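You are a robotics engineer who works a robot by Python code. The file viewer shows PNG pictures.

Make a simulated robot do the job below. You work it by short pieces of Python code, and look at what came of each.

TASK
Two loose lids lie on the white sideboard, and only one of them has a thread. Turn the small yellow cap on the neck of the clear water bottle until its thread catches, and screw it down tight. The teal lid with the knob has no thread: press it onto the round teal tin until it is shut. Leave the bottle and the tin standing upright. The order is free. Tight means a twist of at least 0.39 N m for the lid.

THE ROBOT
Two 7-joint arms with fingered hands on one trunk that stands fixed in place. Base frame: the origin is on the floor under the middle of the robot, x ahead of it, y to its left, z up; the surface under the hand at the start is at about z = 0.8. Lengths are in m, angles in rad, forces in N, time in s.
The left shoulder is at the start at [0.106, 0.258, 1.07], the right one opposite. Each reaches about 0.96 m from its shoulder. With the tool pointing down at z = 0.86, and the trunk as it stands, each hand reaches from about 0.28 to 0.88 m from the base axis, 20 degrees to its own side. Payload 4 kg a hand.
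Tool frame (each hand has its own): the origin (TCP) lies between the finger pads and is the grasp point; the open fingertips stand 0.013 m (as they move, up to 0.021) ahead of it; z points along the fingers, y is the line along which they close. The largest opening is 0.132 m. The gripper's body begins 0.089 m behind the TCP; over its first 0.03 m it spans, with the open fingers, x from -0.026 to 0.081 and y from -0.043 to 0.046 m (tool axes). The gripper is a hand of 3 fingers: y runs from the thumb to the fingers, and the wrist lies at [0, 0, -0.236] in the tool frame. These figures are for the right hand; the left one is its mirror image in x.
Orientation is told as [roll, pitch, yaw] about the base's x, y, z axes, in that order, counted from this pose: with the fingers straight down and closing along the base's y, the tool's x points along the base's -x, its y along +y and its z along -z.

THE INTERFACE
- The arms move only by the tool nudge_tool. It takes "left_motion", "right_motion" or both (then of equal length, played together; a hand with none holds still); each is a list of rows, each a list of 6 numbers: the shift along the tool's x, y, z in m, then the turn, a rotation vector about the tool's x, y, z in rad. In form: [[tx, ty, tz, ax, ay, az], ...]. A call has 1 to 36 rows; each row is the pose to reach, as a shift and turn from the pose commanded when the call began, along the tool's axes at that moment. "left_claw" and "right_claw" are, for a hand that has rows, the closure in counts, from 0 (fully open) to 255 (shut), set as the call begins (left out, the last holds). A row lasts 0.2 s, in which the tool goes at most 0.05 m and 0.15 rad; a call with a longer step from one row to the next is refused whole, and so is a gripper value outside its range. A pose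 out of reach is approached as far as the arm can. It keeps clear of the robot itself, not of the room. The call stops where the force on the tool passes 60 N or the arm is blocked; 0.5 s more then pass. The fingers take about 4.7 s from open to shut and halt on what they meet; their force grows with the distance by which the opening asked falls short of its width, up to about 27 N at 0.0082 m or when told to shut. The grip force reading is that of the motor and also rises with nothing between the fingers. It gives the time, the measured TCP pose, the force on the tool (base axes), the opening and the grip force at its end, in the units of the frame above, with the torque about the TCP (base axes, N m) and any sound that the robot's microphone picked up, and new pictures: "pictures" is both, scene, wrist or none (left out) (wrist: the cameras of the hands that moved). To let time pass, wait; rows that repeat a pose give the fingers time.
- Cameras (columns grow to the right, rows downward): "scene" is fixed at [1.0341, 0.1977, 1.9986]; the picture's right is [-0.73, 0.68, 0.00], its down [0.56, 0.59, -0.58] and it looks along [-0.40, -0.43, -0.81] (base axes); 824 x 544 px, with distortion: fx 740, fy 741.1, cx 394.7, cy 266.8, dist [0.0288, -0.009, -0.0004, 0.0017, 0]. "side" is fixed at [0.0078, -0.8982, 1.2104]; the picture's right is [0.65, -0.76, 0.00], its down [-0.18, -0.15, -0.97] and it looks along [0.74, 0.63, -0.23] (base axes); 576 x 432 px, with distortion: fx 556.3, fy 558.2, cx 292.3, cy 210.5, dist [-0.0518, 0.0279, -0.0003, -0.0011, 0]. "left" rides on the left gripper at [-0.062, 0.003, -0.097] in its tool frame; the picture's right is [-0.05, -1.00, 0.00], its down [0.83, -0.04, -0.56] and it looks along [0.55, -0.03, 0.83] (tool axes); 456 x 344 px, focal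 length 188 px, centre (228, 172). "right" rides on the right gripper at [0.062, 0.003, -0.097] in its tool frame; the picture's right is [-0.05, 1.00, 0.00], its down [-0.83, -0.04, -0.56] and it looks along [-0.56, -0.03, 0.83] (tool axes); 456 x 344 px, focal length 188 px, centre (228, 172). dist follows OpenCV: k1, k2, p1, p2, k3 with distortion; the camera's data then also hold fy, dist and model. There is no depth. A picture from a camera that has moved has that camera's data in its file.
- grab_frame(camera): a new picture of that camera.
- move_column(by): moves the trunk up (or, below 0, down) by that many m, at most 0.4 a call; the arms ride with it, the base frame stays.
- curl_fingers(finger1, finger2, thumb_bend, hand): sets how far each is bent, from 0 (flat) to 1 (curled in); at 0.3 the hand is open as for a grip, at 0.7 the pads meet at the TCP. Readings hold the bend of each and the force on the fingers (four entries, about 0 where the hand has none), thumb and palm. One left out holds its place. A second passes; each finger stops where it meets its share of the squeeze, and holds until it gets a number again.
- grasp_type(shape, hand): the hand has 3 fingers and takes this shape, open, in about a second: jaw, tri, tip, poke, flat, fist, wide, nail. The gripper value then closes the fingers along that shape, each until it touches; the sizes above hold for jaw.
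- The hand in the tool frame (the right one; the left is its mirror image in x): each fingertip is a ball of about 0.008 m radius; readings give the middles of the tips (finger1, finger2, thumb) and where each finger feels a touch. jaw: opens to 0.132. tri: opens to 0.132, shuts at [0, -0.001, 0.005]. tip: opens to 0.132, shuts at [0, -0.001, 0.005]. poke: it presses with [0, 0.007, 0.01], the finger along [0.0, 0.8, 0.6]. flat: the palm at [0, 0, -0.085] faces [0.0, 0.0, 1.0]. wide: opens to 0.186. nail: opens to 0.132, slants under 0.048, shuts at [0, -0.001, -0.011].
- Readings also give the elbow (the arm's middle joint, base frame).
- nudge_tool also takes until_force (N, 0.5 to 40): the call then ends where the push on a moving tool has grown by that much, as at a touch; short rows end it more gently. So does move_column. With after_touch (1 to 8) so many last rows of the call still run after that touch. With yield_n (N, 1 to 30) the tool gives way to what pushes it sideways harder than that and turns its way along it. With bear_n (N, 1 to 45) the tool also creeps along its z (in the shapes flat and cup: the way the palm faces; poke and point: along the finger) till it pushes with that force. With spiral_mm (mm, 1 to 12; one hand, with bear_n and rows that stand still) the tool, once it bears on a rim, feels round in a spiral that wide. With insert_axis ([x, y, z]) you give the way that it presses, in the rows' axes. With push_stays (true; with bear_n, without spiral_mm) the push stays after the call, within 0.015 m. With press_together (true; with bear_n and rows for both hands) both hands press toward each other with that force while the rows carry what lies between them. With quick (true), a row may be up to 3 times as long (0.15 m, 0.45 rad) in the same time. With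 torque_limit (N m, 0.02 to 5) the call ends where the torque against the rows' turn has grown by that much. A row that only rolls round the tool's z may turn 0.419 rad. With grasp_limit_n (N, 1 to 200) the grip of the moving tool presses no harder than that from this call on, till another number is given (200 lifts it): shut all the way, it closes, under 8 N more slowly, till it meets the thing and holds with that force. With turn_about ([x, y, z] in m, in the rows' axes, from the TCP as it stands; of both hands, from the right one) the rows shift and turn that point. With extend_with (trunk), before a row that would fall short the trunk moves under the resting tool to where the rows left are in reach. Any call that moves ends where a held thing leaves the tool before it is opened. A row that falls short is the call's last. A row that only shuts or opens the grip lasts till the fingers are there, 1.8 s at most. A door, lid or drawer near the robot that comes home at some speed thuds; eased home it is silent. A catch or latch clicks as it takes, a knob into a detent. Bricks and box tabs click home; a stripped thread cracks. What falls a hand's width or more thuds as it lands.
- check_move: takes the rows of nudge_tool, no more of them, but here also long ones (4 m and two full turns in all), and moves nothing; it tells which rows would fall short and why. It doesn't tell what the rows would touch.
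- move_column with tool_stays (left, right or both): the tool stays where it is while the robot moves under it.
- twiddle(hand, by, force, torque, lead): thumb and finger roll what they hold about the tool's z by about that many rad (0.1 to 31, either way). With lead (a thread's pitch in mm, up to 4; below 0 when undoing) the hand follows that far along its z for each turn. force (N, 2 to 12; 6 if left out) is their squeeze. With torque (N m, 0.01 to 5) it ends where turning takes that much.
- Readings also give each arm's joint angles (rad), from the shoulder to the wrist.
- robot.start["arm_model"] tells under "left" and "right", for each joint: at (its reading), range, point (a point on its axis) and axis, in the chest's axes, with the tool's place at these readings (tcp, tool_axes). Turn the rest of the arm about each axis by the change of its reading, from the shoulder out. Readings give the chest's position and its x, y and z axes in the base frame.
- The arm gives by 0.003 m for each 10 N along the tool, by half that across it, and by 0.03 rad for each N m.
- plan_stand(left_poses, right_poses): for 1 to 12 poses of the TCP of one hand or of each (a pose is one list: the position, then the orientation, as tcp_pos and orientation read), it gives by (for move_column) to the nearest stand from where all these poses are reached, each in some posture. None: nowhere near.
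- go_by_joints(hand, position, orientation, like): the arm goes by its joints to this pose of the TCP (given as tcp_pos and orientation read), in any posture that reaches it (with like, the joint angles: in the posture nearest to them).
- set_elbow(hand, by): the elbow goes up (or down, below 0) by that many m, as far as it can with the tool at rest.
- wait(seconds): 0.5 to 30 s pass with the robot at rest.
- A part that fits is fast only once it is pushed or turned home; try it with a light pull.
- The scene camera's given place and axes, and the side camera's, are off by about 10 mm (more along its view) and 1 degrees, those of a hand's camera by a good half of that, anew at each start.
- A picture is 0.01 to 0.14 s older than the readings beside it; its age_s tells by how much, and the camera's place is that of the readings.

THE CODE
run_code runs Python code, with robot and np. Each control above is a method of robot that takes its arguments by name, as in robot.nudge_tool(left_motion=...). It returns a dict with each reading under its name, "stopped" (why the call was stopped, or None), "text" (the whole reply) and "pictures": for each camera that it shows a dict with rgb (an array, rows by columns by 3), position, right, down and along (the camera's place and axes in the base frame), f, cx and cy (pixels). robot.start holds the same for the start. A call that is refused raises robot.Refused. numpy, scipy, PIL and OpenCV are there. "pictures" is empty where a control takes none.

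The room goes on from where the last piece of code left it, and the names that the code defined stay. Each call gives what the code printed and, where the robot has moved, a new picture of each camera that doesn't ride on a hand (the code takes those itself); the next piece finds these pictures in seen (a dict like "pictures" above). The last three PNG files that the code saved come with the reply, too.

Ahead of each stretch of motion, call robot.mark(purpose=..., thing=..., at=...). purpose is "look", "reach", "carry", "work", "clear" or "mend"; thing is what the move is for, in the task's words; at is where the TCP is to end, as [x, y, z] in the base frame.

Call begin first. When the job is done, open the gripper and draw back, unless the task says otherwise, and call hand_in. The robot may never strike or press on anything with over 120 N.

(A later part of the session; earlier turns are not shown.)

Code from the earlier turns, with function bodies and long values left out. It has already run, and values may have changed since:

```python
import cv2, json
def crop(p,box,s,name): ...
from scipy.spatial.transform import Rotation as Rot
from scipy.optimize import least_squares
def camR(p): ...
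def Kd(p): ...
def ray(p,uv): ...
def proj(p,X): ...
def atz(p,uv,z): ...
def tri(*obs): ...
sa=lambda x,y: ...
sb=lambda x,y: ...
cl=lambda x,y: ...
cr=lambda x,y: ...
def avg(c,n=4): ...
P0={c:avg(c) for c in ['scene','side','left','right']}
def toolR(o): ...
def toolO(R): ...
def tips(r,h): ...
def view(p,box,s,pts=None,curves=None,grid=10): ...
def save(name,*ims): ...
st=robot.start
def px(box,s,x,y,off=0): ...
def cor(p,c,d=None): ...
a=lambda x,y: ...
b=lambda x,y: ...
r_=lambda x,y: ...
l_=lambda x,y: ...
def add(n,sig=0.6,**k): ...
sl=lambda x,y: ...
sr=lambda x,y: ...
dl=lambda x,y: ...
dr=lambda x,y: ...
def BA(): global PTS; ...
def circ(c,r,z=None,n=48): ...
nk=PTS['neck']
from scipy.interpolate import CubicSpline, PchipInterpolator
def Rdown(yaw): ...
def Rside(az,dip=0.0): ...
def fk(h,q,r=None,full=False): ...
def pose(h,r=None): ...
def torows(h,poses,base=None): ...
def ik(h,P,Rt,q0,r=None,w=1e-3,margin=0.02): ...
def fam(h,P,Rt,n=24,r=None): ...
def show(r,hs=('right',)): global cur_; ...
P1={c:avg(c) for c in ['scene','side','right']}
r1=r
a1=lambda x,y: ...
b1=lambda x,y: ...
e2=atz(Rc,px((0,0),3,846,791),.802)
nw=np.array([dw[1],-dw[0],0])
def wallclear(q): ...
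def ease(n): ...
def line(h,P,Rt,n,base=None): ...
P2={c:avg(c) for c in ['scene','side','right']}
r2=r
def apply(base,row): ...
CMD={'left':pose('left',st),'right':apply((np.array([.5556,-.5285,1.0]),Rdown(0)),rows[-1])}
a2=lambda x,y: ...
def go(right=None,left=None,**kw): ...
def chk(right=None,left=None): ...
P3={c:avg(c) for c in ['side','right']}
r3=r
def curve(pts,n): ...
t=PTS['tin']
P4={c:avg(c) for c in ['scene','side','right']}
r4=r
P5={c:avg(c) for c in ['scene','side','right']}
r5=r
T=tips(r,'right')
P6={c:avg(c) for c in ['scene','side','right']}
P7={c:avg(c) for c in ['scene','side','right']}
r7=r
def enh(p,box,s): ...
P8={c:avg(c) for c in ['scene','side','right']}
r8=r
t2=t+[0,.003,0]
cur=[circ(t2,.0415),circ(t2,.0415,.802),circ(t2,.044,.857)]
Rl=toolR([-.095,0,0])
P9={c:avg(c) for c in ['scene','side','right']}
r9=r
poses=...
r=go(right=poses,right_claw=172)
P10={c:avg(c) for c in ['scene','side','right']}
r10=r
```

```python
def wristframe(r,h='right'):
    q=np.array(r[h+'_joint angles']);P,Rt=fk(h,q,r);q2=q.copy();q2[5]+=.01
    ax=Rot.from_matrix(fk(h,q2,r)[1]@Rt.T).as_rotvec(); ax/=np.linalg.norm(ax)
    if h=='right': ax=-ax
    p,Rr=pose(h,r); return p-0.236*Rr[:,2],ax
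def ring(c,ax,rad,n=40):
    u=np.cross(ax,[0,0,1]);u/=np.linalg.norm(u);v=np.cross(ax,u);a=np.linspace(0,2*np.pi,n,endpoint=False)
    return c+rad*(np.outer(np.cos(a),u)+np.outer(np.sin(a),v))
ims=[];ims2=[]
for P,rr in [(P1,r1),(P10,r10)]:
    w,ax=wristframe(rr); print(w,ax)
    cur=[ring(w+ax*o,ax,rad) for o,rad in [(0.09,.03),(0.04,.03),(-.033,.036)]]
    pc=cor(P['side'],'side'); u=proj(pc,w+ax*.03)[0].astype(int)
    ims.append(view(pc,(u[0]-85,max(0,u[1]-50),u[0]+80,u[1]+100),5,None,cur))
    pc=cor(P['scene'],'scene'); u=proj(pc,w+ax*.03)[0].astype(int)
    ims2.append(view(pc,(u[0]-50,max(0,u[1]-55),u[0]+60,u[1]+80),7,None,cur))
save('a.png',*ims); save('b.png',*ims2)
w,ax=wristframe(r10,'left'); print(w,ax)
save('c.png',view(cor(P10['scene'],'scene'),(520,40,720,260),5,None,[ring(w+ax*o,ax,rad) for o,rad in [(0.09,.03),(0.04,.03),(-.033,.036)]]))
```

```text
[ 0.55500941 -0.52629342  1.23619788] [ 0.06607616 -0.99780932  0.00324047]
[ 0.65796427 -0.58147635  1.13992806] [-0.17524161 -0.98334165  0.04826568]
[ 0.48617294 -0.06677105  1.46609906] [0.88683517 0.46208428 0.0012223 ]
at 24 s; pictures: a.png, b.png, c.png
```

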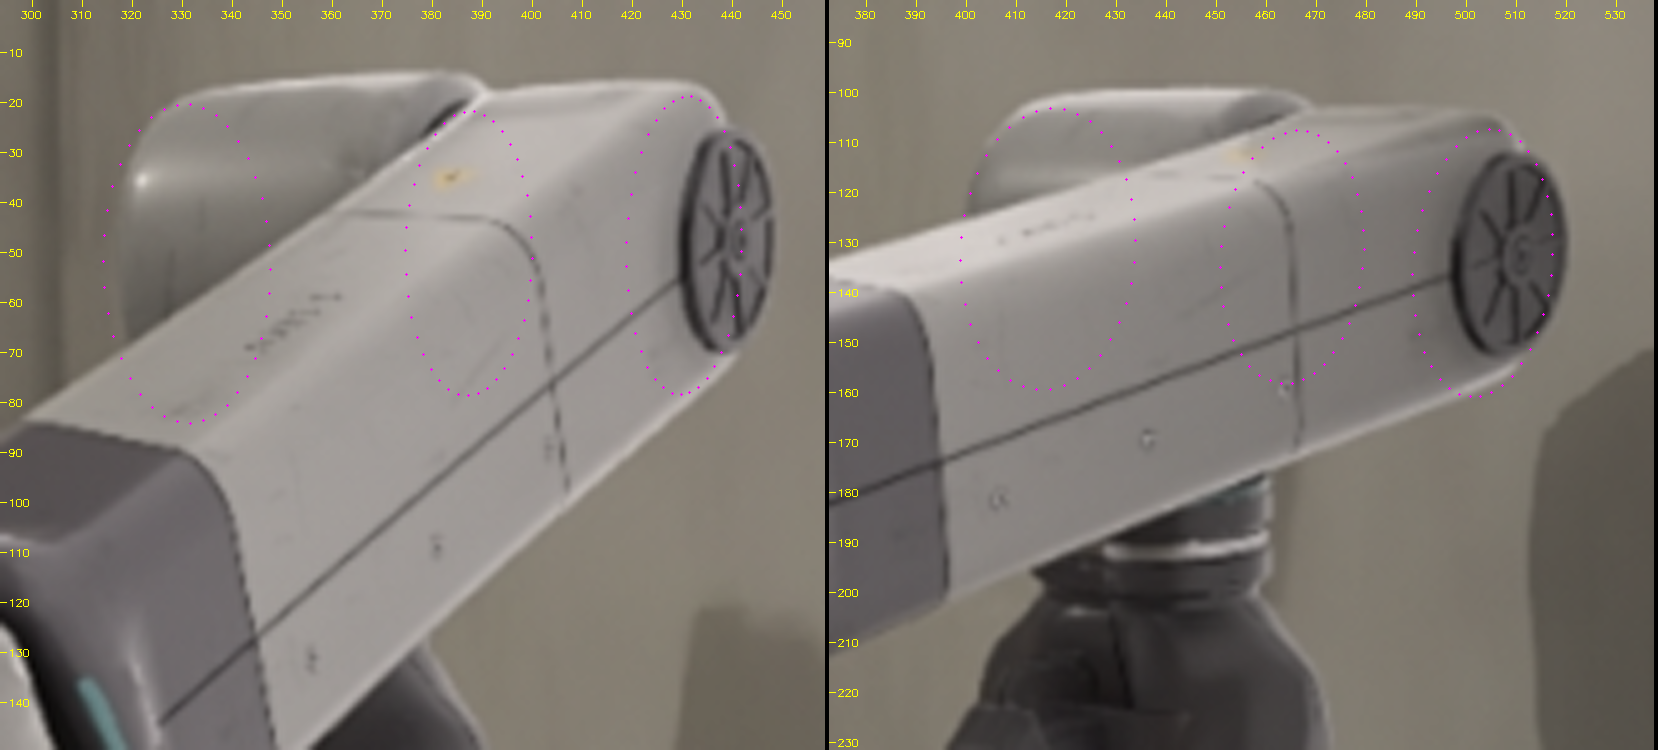

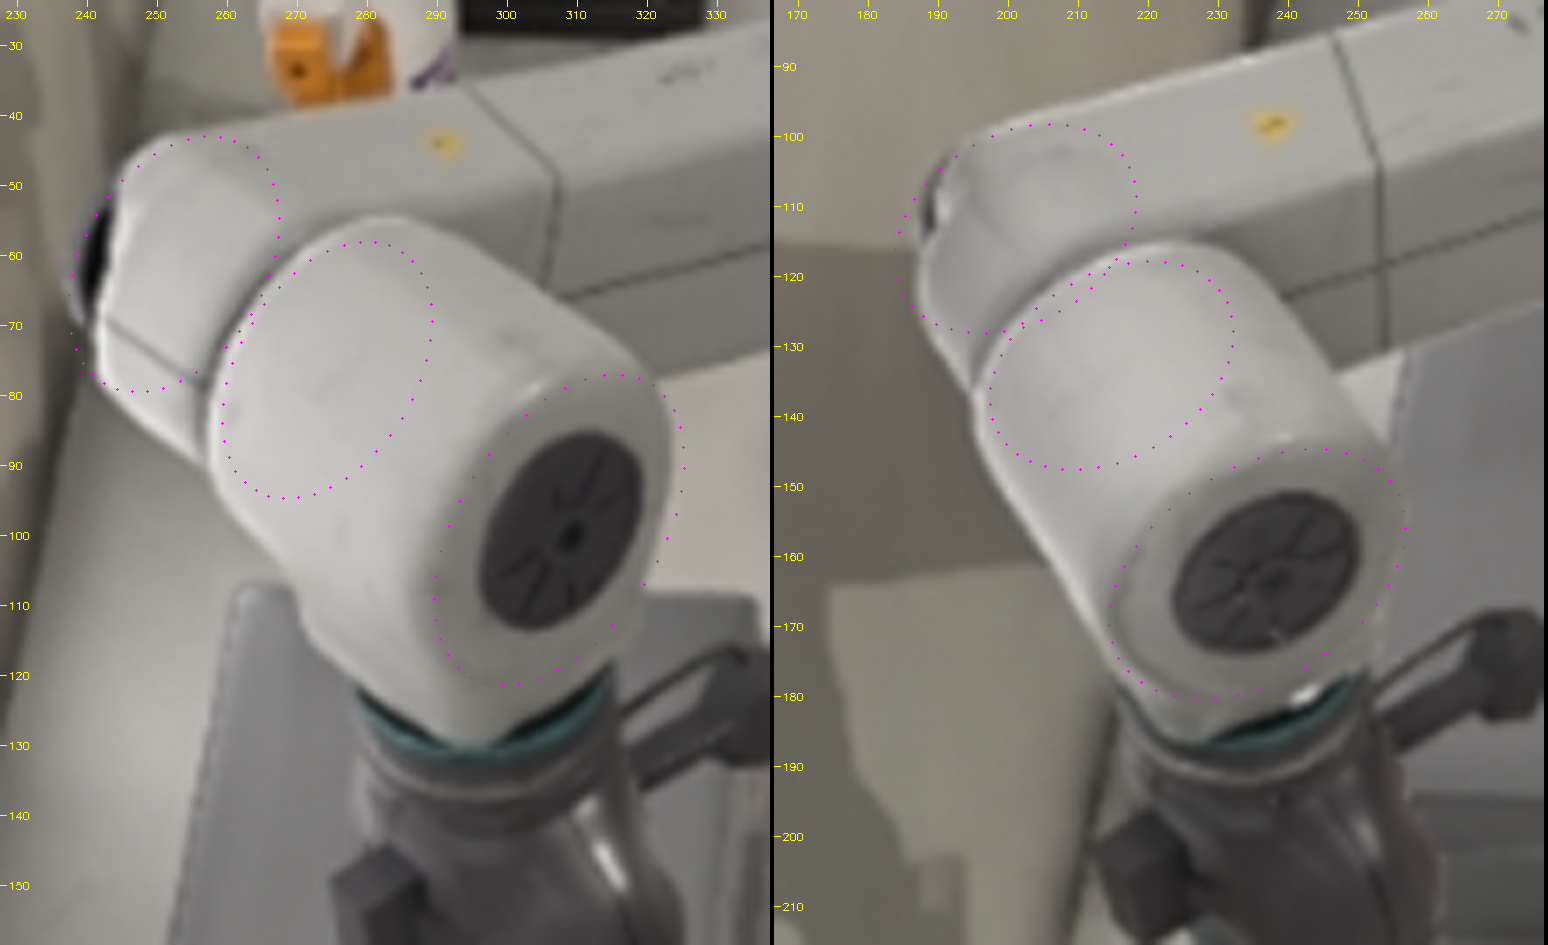

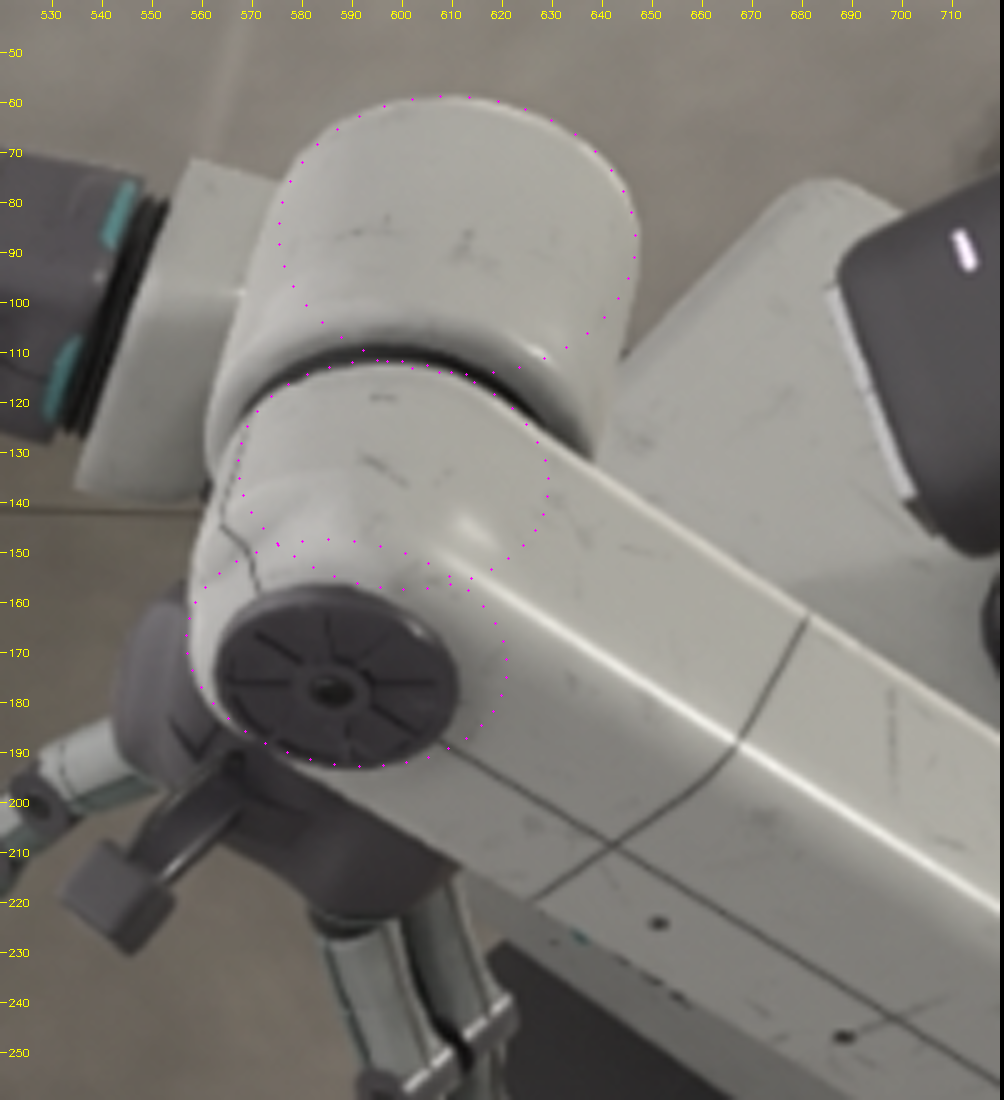

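```python
HP=np.array([[x,y,z] for x in(-.026,0,.026) for y,z in[(.038,.013),(.055,-.015),(.062,-.045),(.046,-.09),(.046,-.13)]]+[[x,y,z] for x in(-.014,.014) for y,z in[(-.04,.013),(-.055,-.015),(-.07,-.04)]]+[[x,-.046,z] for x in(-.026,.026) for z in(-.09,-.13)]+[[-.028,y,z] for y in(-.02,0,.02,.04) for z in(-.09,-.11,-.13)]+[[.081,y,z] for y in(-.015,.018) for z in(-.085,-.125)])
def brad(z): return np.interp(z,[.8,.925,.95,.99,1.013],[.0318,.0318,.027,.016,.015])
def clear_(P,Rt):
    X=P+HP@Rt.T; nk=PTS['neck'];mg=PTS['mug']
    db=np.hypot(np.maximum(np.linalg.norm(X[:,:2]-nk[:2],axis=1)-brad(X[:,2]),0),np.maximum(X[:,2]-1.013,0))
    dm=np.hypot(np.maximum(np.linalg.norm(X[:,:2]-mg[:2],axis=1)-.042,0),np.maximum(X[:,2]-.897,0))
    return db.min(),dm.min(),((e2-X)@nw).min()
cp_=PTS['cap']; YW=4.98; Rg=Rdown(YW)
Hc=np.r_[cp_[:2],.85]-0.0015*Rg[:,1]
p0=CMD['right'][0]; n=36
pts=np.array([p0,[.648,-.565,.935],[.635,-.45,.95],[.635,-.30,.945],[.66,-.21,.92],[Hc[0]-.008,Hc[1]+.001,.875],Hc])
d=np.r_[0,np.cumsum(np.linalg.norm(np.diff(pts,axis=0),axis=1))]
path=PchipInterpolator(d/d[-1],pts)(ease(n))
wv=np.r_[.5,np.ones(32),.8,.5,.2]; yaws=np.cumsum(wv)/wv.sum()*YW
poses=[(p,Rot.from_rotvec([-.05*max(0,1-(i+1)/6),0,0]).as_matrix()@Rdown(y)) for i,(p,y) in enumerate(zip(path,yaws))]
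print(np.diff(yaws).max()); cl_=np.array([clear_(*p) for p in poses]); print(cl_.min(0),cl_[-12:,0].round(3),clear_(np.r_[Hc[:2],.815],Rg))
chk(right=poses); chk(right=poses[1::2]+[(np.r_[Hc[:2],.815],Rg),(np.r_[Hc[:2],1.04],Rg),([.764,-.242,1.05],Rdown(4.55)),([.764,-.242,1.015],Rdown(4.55))])
```

```text
0.14647058823529457
[0.         0.122549   0.05069089] [0.034 0.022 0.012 0.011 0.005 0.    0.    0.    0.004 0.011 0.014 0.015] (np.float64(0.01283107596792827), np.float64(0.1391016360063223), np.float64(0.31466797804953767))
right hand would fall short: row 22, 23, 24, 25, 26, 27, 28, 29, 30, 31, 32, 33, 34, 35, 36 (row 22: joint 3, 7 at its end (1 is at the shoulder); short by 0.008 m and 2.077 rad; another posture of the arm reaches the last pose; with extend_with the robot looks for a place from which the rows are in reach)
right fingertips at the last pose, as now bent (base frame): [[0.729, -0.164, 0.846], [0.735, -0.187, 0.845], [0.673, -0.191, 0.847]]
right hand would fall short: row 11, 12, 13, 14, 15, 16, 17, 18, 19, 20, 21, 22 (row 11: joint 3, 7 at its end (1 is at the shoulder); short by 0.015 m and 2.077 rad; another posture of the arm reaches the last pose; with extend_with the robot looks for a place from which the rows are in reach)
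right fingertips at the last pose, as now bent (base frame): [[0.795, -0.235, 1.011], [0.791, -0.258, 1.01], [0.733, -0.237, 1.012]]
at 24 s; pictures: scene, side
```

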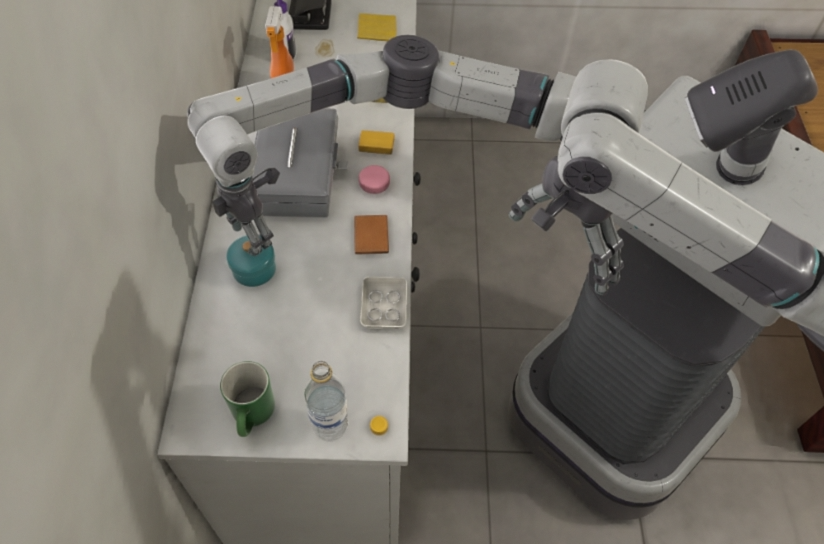

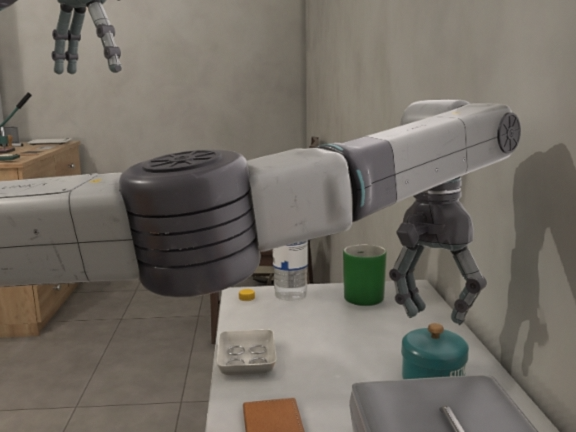

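```python
def torows(h,poses,base=None):
    p0,Rb=base or pose(h); out=[]; prev=np.zeros(3)
    for p,Rr in poses:
        rv=Rot.from_matrix(Rb.T@Rr).as_rotvec(); a_=np.linalg.norm(rv)
        if a_>1e-6: rv=min([rv*(1+2*np.pi*m/a_) for m in(-1,0,1)],key=lambda v:np.linalg.norm(v-prev))
        prev=rv; out.append([float(v) for v in np.r_[Rb.T@(np.array(p)-p0),rv]])
    return out
ii=[0,4,12,20,27,32,36]
pts=np.array([p0,[.652,-.572,.93],[.64,-.45,.945],[.635,-.31,.935],[.648,-.215,.912],[.678,-.185,.885],Hc])
path=CubicSpline(ii,pts,bc_type='clamped')(np.arange(1,37))
wv=np.r_[.7,np.ones(32),.7,.3,0]; yaws=np.cumsum(wv)/wv.sum()*YW
poses=[(p,Rot.from_rotvec([-.05*max(0,1-(i+1)/10),0,0]).as_matrix()@Rdown(y)) for i,(p,y) in enumerate(zip(path,yaws))]
rw=np.array(torows('right',poses,CMD['right'])); print(np.linalg.norm(np.diff(rw[:,3:],axis=0),axis=1).max())
cl_=np.array([clear_(*p) for p in poses]); print(cl_.min(0),cl_[-16:,0].round(3))
chk(right=poses); chk(right=poses[1::2]+[(np.r_[Hc[:2],.815],Rg),(np.r_[Hc[:2],.9],Rg),(np.r_[Hc[:2],1.04],Rdown(4.75)),([.764,-.242,1.05],Rdown(4.55)),([.764,-.242,1.015],Rdown(4.55))])
```

```text
0.14882460167324318
[0.00758993 0.12234706 0.05398656] [0.049 0.036 0.034 0.028 0.036 0.036 0.028 0.025 0.027 0.023 0.012 0.008
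 0.01  0.015 0.016 0.015]
every row is in reach
right fingertips at the last pose, as now bent (base frame): [[0.729, -0.164, 0.846], [0.735, -0.187, 0.845], [0.673, -0.191, 0.847]]
every row is in reach
right fingertips at the last pose, as now bent (base frame): [[0.795, -0.235, 1.011], [0.791, -0.258, 1.01], [0.733, -0.237, 1.012]]
at 24 s; pictures: scene, side
```

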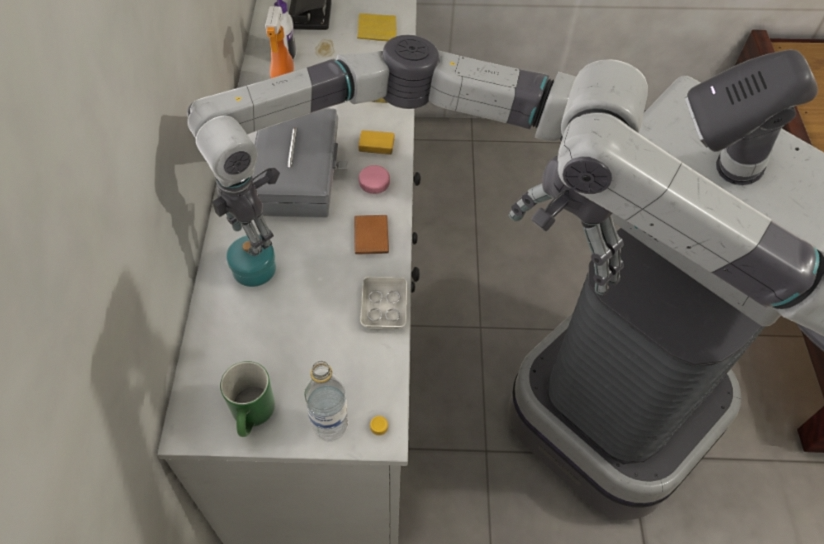

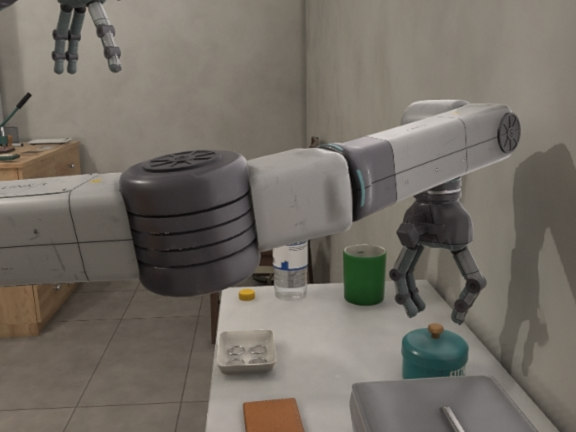

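```python
pts=np.array([p0,[.652,-.572,.93],[.638,-.45,.945],[.63,-.315,.935],[.64,-.222,.915],[.665,-.186,.89],Hc+[-.014,.006,.015]])
path=CubicSpline(ii,pts,bc_type='clamped')(np.arange(1,37))
poses=[(p,Rot.from_rotvec([-.05*max(0,1-(i+1)/10),0,0]).as_matrix()@Rdown(y)) for i,(p,y) in enumerate(zip(path,yaws))]
cl_=np.array([clear_(*p) for p in poses]); print(cl_.min(0)); assert cl_.min()>0.018
robot.mark(purpose='reach',thing='small yellow cap',at=[float(Hc[0]),float(Hc[1]),.816])
r=go(right=poses)
P11={c:avg(c) for c in ['scene','side','right']}; r11=r; T=tips(r,'right'); nk=PTS['neck']
cur=[circ(cp_,.0152,n=24),circ(cp_,.0152,.801,n=24),circ(nk,.013,n=24),circ(nk,.031,.803),circ(nk,.0315,.912)]
save('a.png',view(cor(P11['right'],'right'),(0,0,456,344),3,T,cur,grid=20))
save('b.png',view(cor(P11['side'],'side'),(190,150,330,320),6,T,cur),view(cor(P11['scene'],'scene'),(290,290,440,460),6,T,cur))
```

```text
[0.01743676 0.12506421 0.05394681]
Traceback (most recent call last):
  File "code29", line 5, in <module>
    cl_=np.array([clear_(*p) for p in poses]); print(cl_.min(0)); assert cl_.min()>0.018
                                                                         ^^^^^^^^^^^^^^^
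AssertionError
at 24 s; pictures: none, as the robot has not moved
```

```python
pts=np.array([p0,[.652,-.572,.93],[.638,-.45,.945],[.63,-.315,.935],[.638,-.222,.915],[.66,-.184,.89],Hc+[-.014,.006,.015]])
path=CubicSpline(ii,pts,bc_type='clamped')(np.arange(1,37))
poses=[(p,Rot.from_rotvec([-.05*max(0,1-(i+1)/10),0,0]).as_matrix()@Rdown(y)) for i,(p,y) in enumerate(zip(path,yaws))]
cl_=np.array([clear_(*p) for p in poses]); print(cl_.min(0)); assert cl_.min()>0.018
robot.mark(purpose='reach',thing='small yellow cap',at=[float(Hc[0]),float(Hc[1]),.816])
r=go(right=poses)
P11={c:avg(c) for c in ['scene','side','right']}; r11=r; T=tips(r,'right'); nk=PTS['neck']
cur=[circ(cp_,.0152,n=24),circ(cp_,.0152,.801,n=24),circ(nk,.013,n=24),circ(nk,.031,.803),circ(nk,.0315,.912)]
save('a.png',view(cor(P11['right'],'right'),(0,0,456,344),3,T,cur,grid=20))
save('b.png',view(cor(P11['side'],'side'),(190,150,330,320),6,T,cur),view(cor(P11['scene'],'scene'),(290,290,440,460),6,T,cur))
```

```text
[0.0209273  0.12507632 0.05394919]
t 31.9 stopped None
  right tcp_pos [0.6908, -0.1786, 0.8656]
  right orientation [0.0, 0.005, -1.3]
  right ft_force [-0.4, -0.5, 0.7]
  right moment [0.0, -0.02, -0.02]
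  right gripper_width 0.0438
  right grip_force 0.1
  right bend [0.57, 0.57, 0.56]
  right finger forces [0.1, 0.0, 0.0, 0.0, 0.1, 0.0]
  right fingertips [[0.0125, 0.0304, 0.0058], [-0.0127, 0.0297, 0.0062], [-0.0006, -0.0303, 0.0044]]
  right joint angles [1.916, 0.6, -1.559, 1.232, -1.545, 1.618, -2.78]
  right elbow [0.4022, -0.4228, 1.0871]
  * right joints allow a turn about the tool's z of [5.76, -0.175]
  chest [0.075, -0.0017, 1.0819]
at 32 s; pictures: scene, side, a.png, b.png
```

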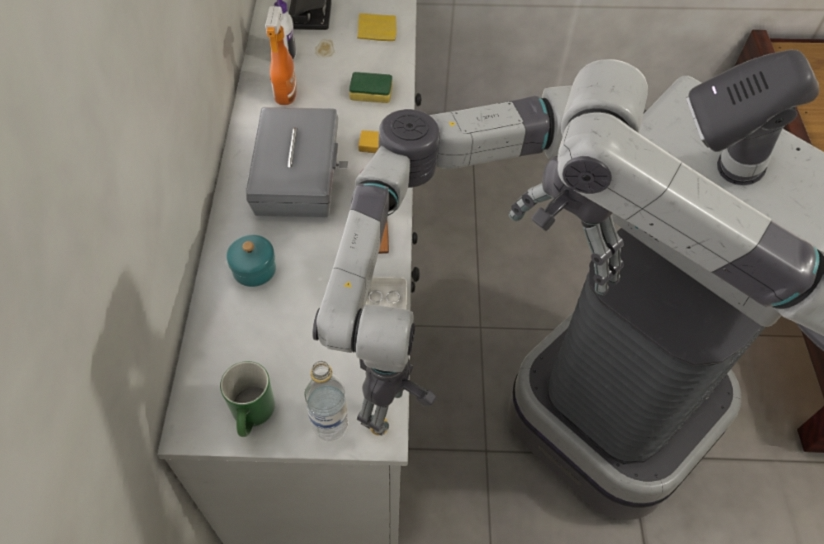

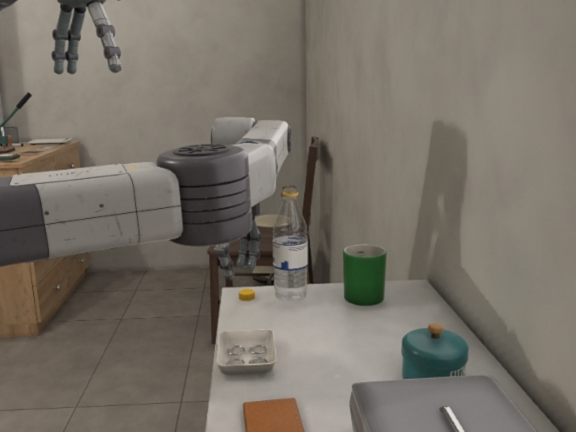

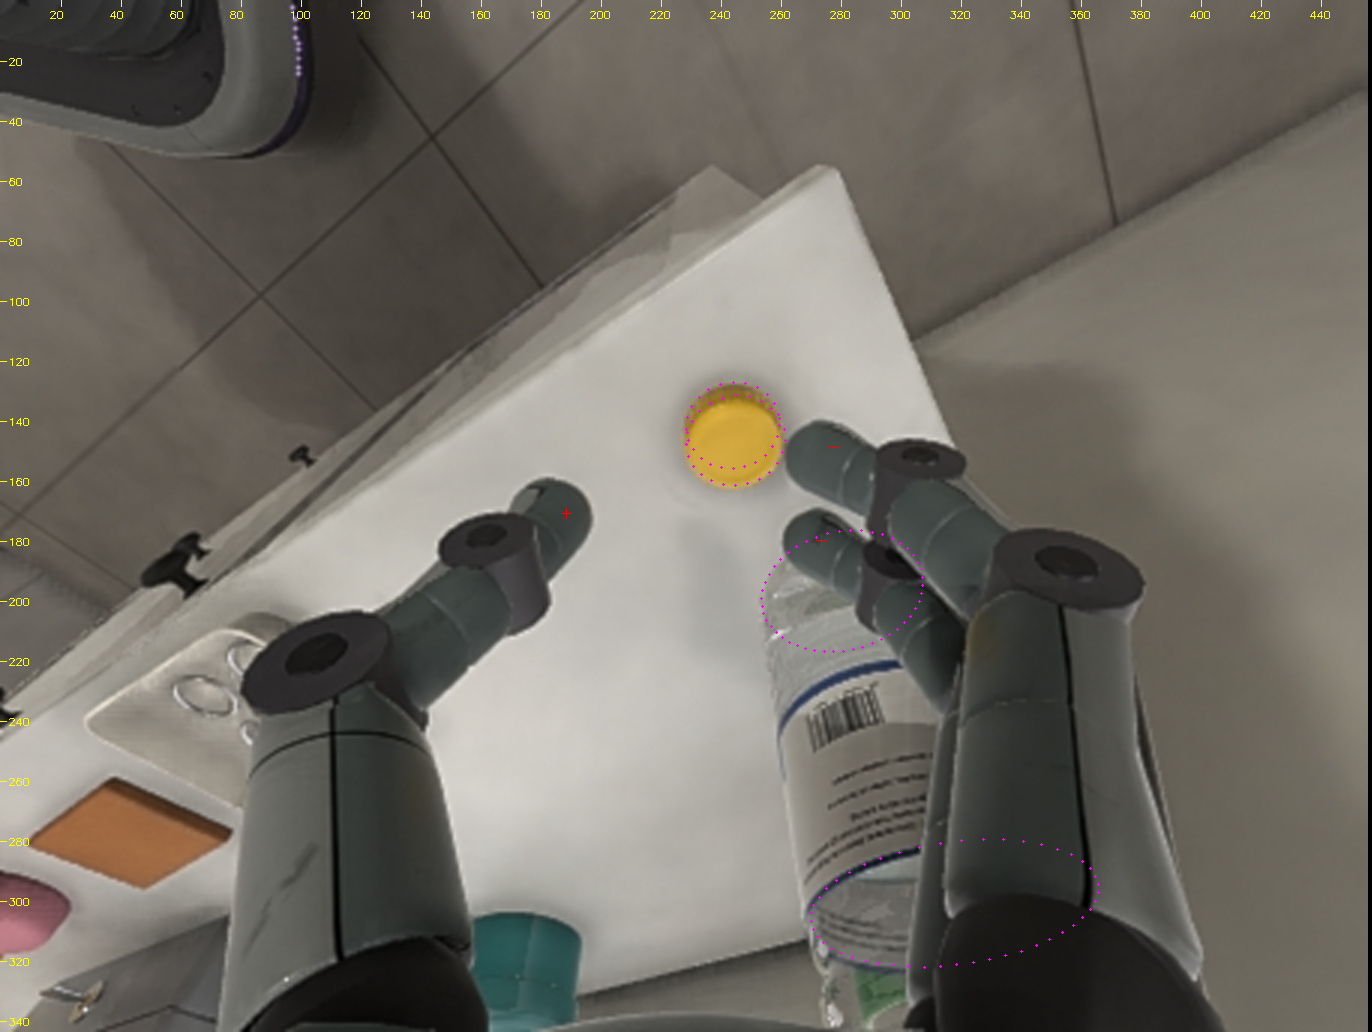

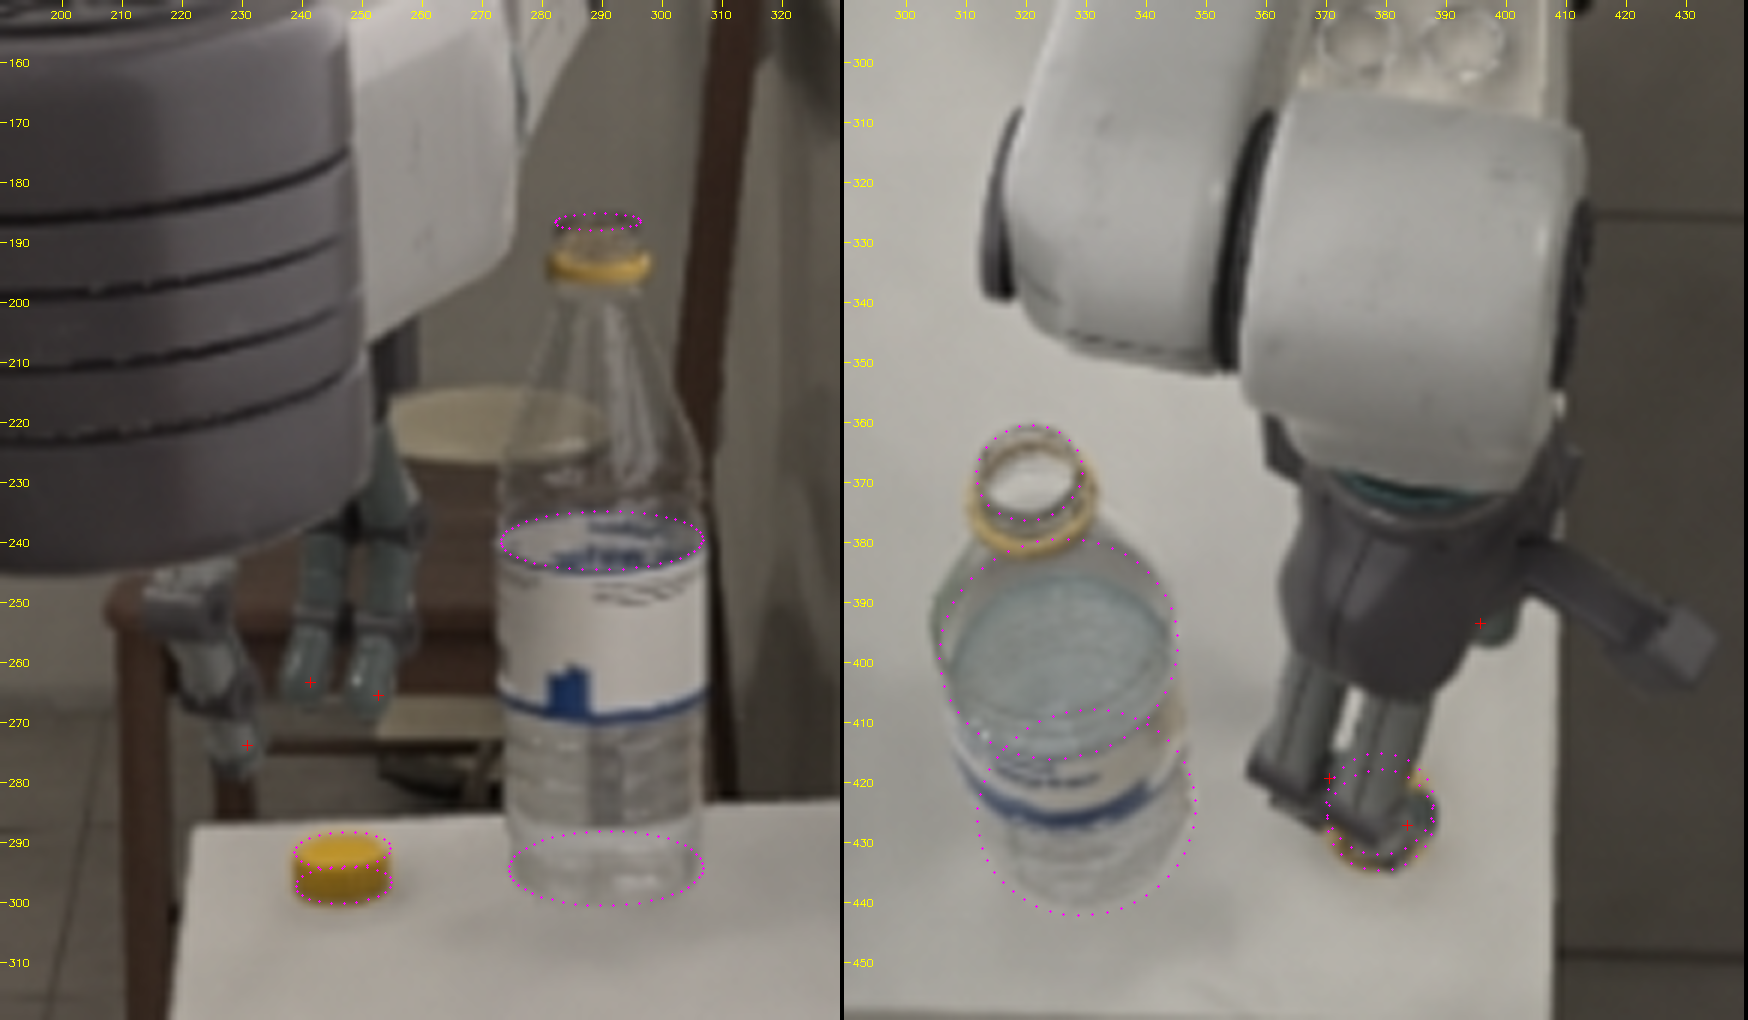

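```python
def ymask(p,box):
    x0,y0,x1,y1=box; im=p['rgb'].astype(float); sc=(im[...,0]-im[...,2])/(im.sum(2)+1)
    m=np.zeros(sc.shape); m[y0:y1,x0:x1]=sc[y0:y1,x0:x1]; return m
def outline(p,box,th=0.2):
    m=cv2.resize(ymask(p,box),None,fx=4,fy=4,interpolation=cv2.INTER_CUBIC)>th
    c=max(cv2.findContours(m.astype(np.uint8),cv2.RETR_EXTERNAL,cv2.CHAIN_APPROX_NONE)[0],key=len)[:,0]
    return (c+.5)/4-.5
def sil(pc,X,pts):
    h=cv2.convexHull(proj(pc,X).astype(np.float32))
    return np.array([cv2.pointPolygonTest(h,(float(u),float(v)),True) for u,v in pts])
Rc=cor(P11['right'],'right'); ol=outline(Rc,(220,120,262,170))[::6]
s=least_squares(lambda x:sil(Rc,np.vstack([circ(x,x[2],.8010),circ(x,x[2],x[3])]),ol),[cp_[0],cp_[1],.015,.812],diff_step=None,x_scale=.001,jac='3-point',method='trf',max_nfev=30) if False else None
from scipy.optimize import minimize
s=minimize(lambda x:np.sum(sil(Rc,np.vstack([circ(x/1e3,x[2]/1e3,.8010),circ(x/1e3,x[2]/1e3,x[3]/1e3)]),ol)**2),np.array([cp_[0],cp_[1],.015,.812])*1e3,method='Powell')
print(s.x,np.sqrt(s.fun/len(ol)),cp_)
capxy=0.7*s.x[:2]/1e3+0.3*cp_[:2]; assert np.linalg.norm(capxy-cp_[:2])<.003
Gc=np.r_[capxy,.8135]-.0015*Rg[:,1]; print(Gc)
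b0=CMD['right'][0]
pts=[b0+(Gc-b0)*[f,f,0]+[0,0,z-b0[2]] for f,z in [(.25,.861),(.65,.852),(.95,.840),(1,.829),(1,.822)]]
r=go(right=[(p,Rg) for p in pts],right_claw=180)
P12={c:avg(c) for c in ['scene','side','right']}; r12=r; T=tips(r,'right')
save('a.png',view(cor(P12['right'],'right'),(130,100,380,344),4,T,cur,grid=20))
save('b.png',view(cor(P12['side'],'side'),(190,150,330,320),6,T,cur),view(cor(P12['scene'],'scene'),(290,290,440,460),6,T,cur))
```

```text
[ 704.60547409 -184.29966376   14.91561568  811.6168396 ] 0.153926897495686 [ 0.70479724 -0.18301466  0.81260005]
[ 0.7032164  -0.18431081  0.8135    ]
t 33.3 stopped None
  right tcp_pos [0.7021, -0.1841, 0.822]
  right orientation [0.0, 0.004, -1.3]
  right ft_force [0.3, 0.5, -0.8]
  right moment [0.04, 0.01, 0.0]
  right gripper_width 0.0382
  right grip_force 0.0
  right bend [0.58, 0.58, 0.58]
  right finger forces [0.0, 0.0, 0.0, 0.0, 0.1, 0.1]
  right fingertips [[0.0116, 0.027, 0.004], [-0.012, 0.0279, 0.0061], [0.0001, -0.0279, 0.0039]]
  right joint angles [1.857, 0.585, -1.576, 1.176, -1.574, 1.553, -2.82]
  right elbow [0.4045, -0.4177, 1.0679]
  * right joints allow a turn about the tool's z of [5.76, -0.175]
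  chest [0.075, -0.0016, 1.0819]
at 33 s; pictures: scene, side, a.png, b.png
```

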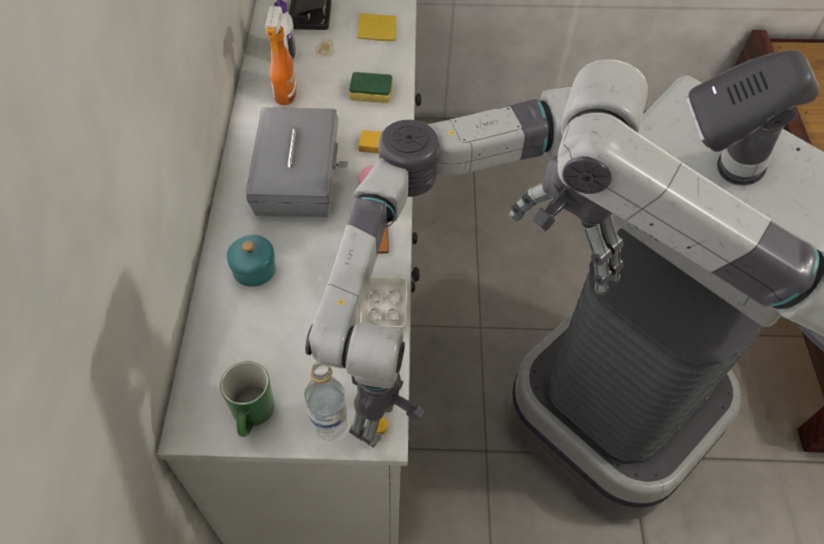

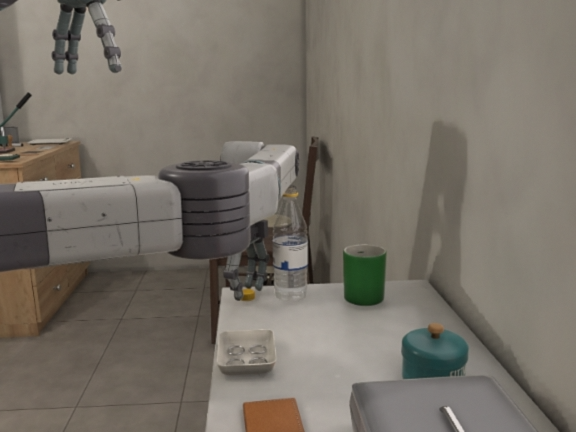

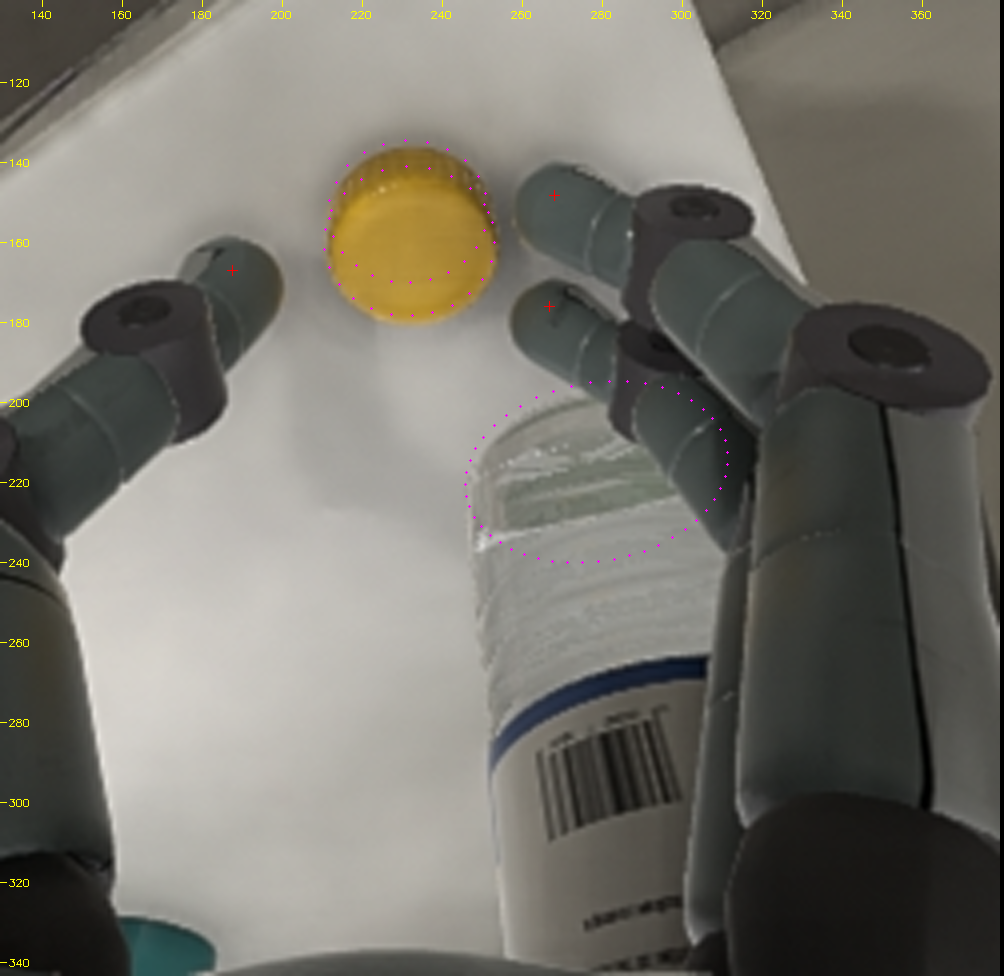

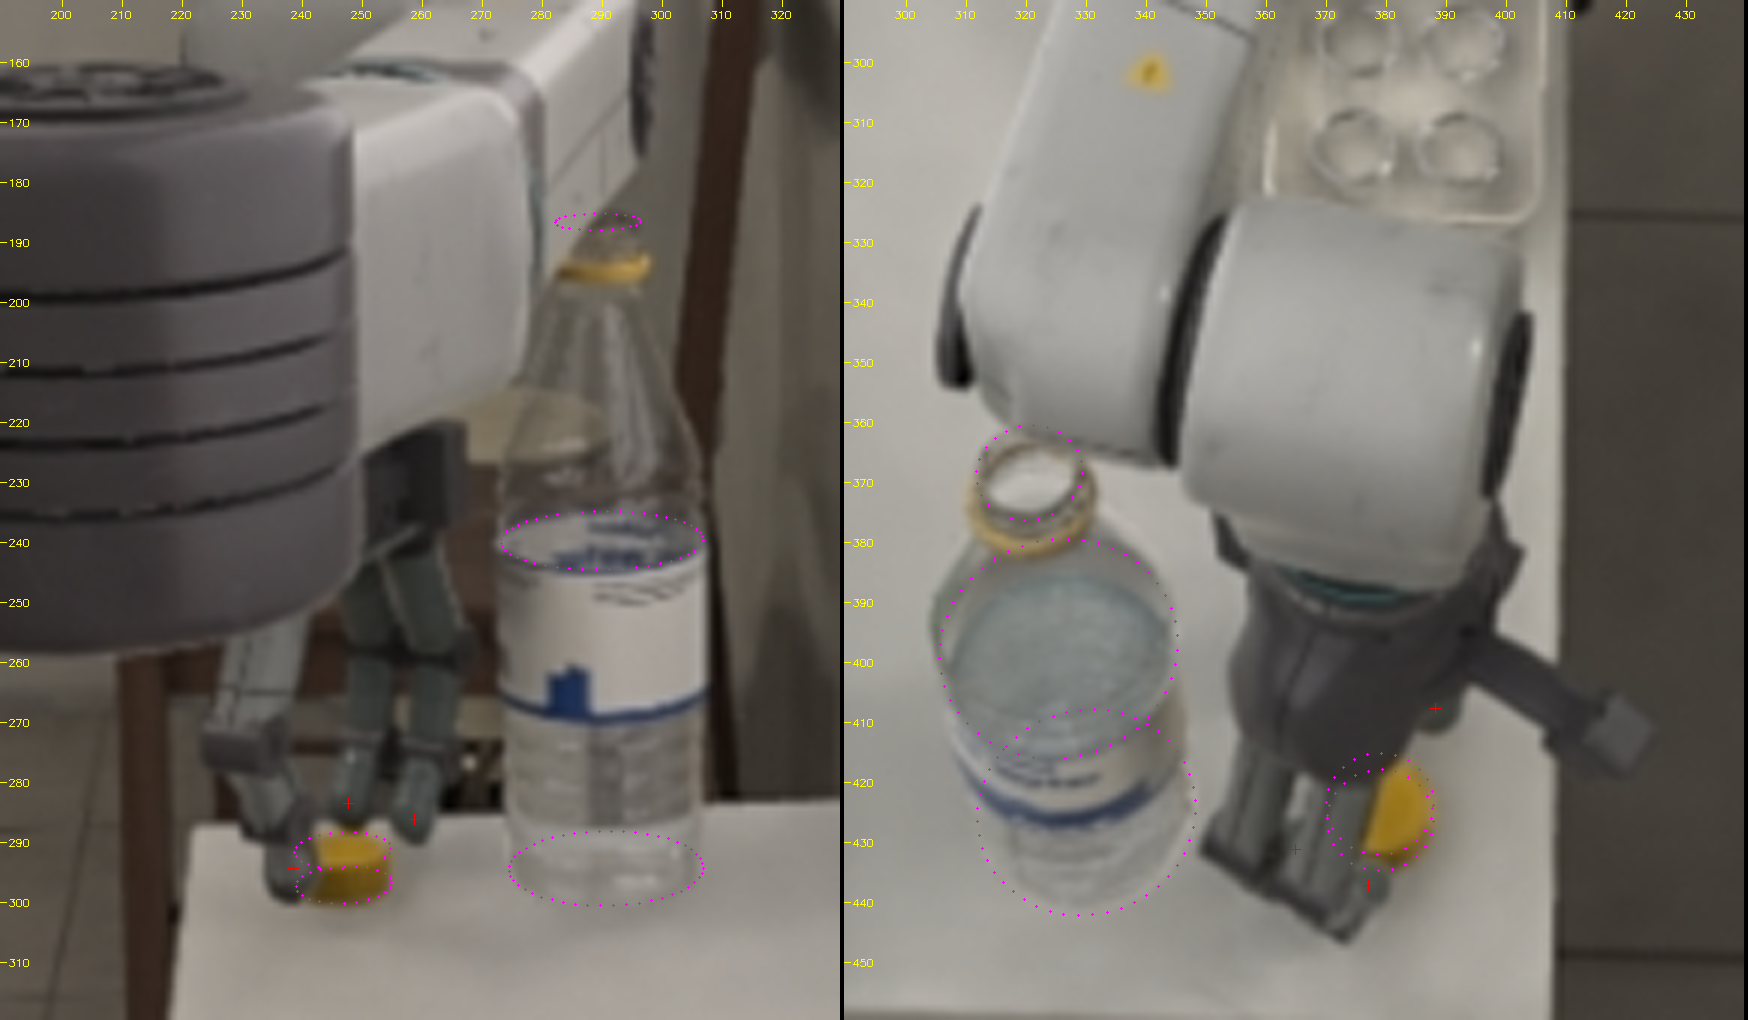

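```python
prs=[(P0,st),(P1,r1),(P2,r2),(P3,r3),(P4,r4),(P5,r5),(P7,r7),(P8,r8),(P9,r9),(P10,r10),(P11,r11),(P12,r12)]
ps=[];Rs=[]
for P,rr in prs:
    p,Rr=pose('right',rr); ps.append(Rr.T@(P['right']['position']-p)); Rs.append(camR(P['right'])@Rr)
print(np.mean(ps,0),np.std(ps,0))
Rm=Rot.from_matrix(np.array(Rs)).mean().as_matrix()
def tcam(p):
    q=dict(p); q['position']=np.mean(ps,0); q['right'],q['down'],q['along']=Rm; return cor(q,'right')
tc=tcam(P12['right']); nomT=np.array([[.012,.0274,.005],[-.012,.0274,.005],[0,-.0284,.004]]); print(proj(tc,nomT))
def fitcap(p,x0,box,keep=None,h=.0112,rad=.0149):
    tc=tcam(p); ol=outline(p,box)[::5]
    if keep is not None: ol=ol[keep(ol)]
    s=minimize(lambda x:np.sum(sil(tc,np.vstack([circ(x/1e3,rad),circ(x/1e3,rad,x[2]/1e3+h)]),ol)**2),np.array(x0)*1e3,method='Powell',options=dict(xtol=1e-3,ftol=1e-6))
    return s.x/1e3,np.sqrt(s.fun/len(ol))
ct,e=fitcap(P12['right'],[0,0.002,.01],(205,130,255,185)); print(ct,e)
save('a.png',view(tc,(160,120,310,210),9,nomT,[circ(ct,.0149),circ(ct,.0149,ct[2]+.0112)]))
```

```text
[ 0.06330318  0.00189173 -0.09729396] [0.00124019 0.00102965 0.0006608 ]
[[270.33883052 150.85746635]
 [268.02976741 180.46230171]
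 [188.73862435 170.76633041]]
[0.00137878 0.00225578 0.00978561] 0.2609062391953911
at 33 s; pictures: a.png
```

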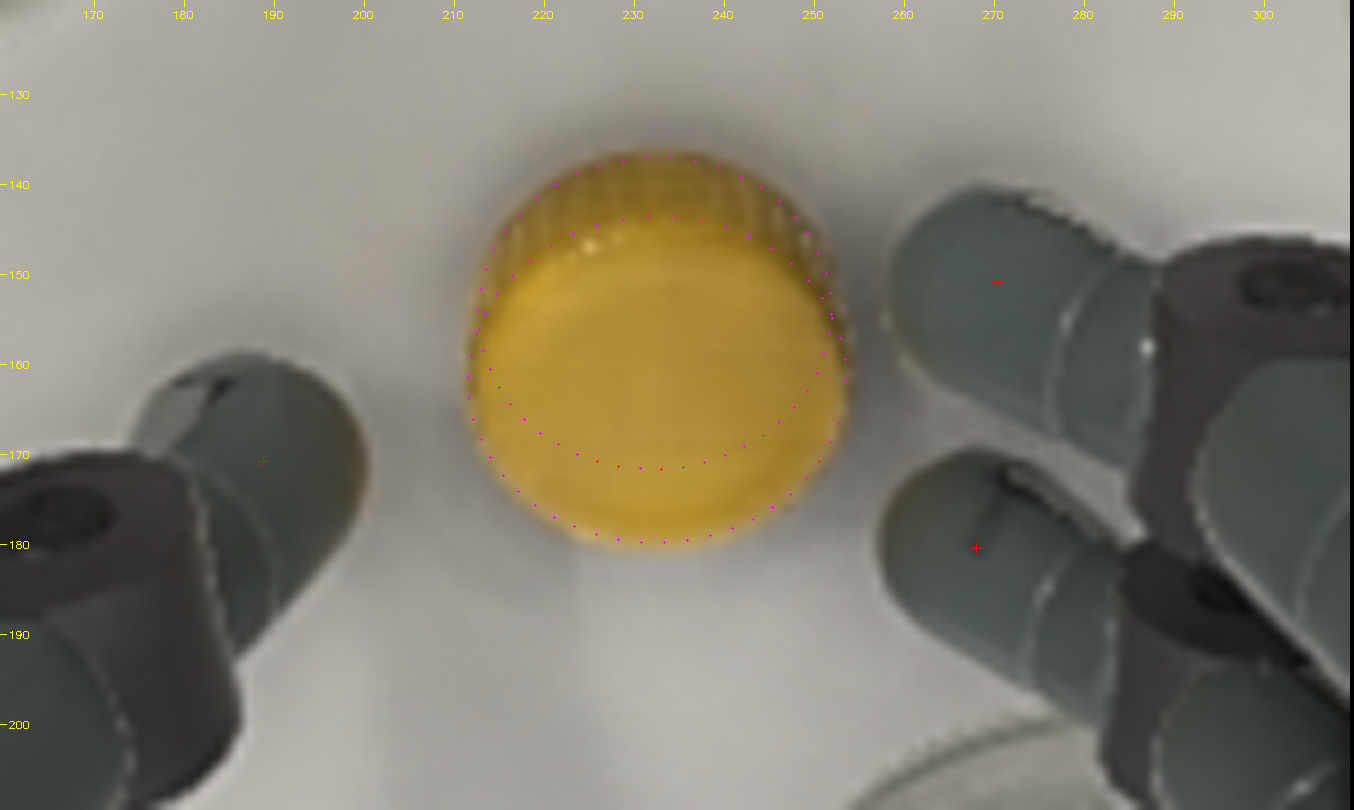

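```python
Gc=CMD['right'][0]+Rg@[.0011,.0006,0]
r=go(right=[(np.r_[Gc[:2],z],Rg) for z in [.819,.8165,.8145,.813,.8115,.810]],until_force=2.5)
P13={c:avg(c) for c in ['scene','side','right']}; r13=r
ct,e=fitcap(P13['right'],[0,0.002,.002],(205,130,256,195)); print(ct,e)
save('a.png',view(tcam(P13['right']),(160,120,310,210),9,nomT,[circ(ct,.0149),circ(ct,.0149,ct[2]+.0112)]))
save('b.png',view(cor(P13['side'],'side'),(190,150,330,320),6,None,cur),view(cor(P13['scene'],'scene'),(290,290,440,460),6,None,cur))
```

```text
t 35.0 stopped stopped in row 6 (right hand): the force on the tool changed by as much as was asked; the commanded pose now lies on the row's line, as far along as the tool got
  right tcp_pos [0.7024, -0.1835, 0.8162]
  right orientation [0.001, 0.004, -1.3]
  right ft_force [0.5, 0.1, 0.2]
  right moment [0.0, -0.03, -0.01]
  right gripper_width 0.0382
  right grip_force 0.0
  right bend [0.58, 0.58, 0.58]
  right finger forces [0.0, 0.2, 0.0, 0.1, 0.0, 0.0]
  right fingertips [[0.0116, 0.027, 0.004], [-0.0115, 0.0274, 0.0049], [0.0001, -0.0279, 0.0039]]
  right joint angles [1.847, 0.581, -1.578, 1.176, -1.58, 1.541, -2.817]
  right elbow [0.4092, -0.4189, 1.0661]
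  * right joints allow a turn about the tool's z of [5.76, -0.175]
  * stopped in row 6 (right hand) the force on the tool changed by as much as was asked; the commanded pose now lies on the row's line, as far along as the tool got
  chest [0.075, -0.0015, 1.0818]
[-0.00040676  0.00190638  0.00157905] 0.3487875119051061
at 35 s; pictures: scene, side, a.png, b.png
```

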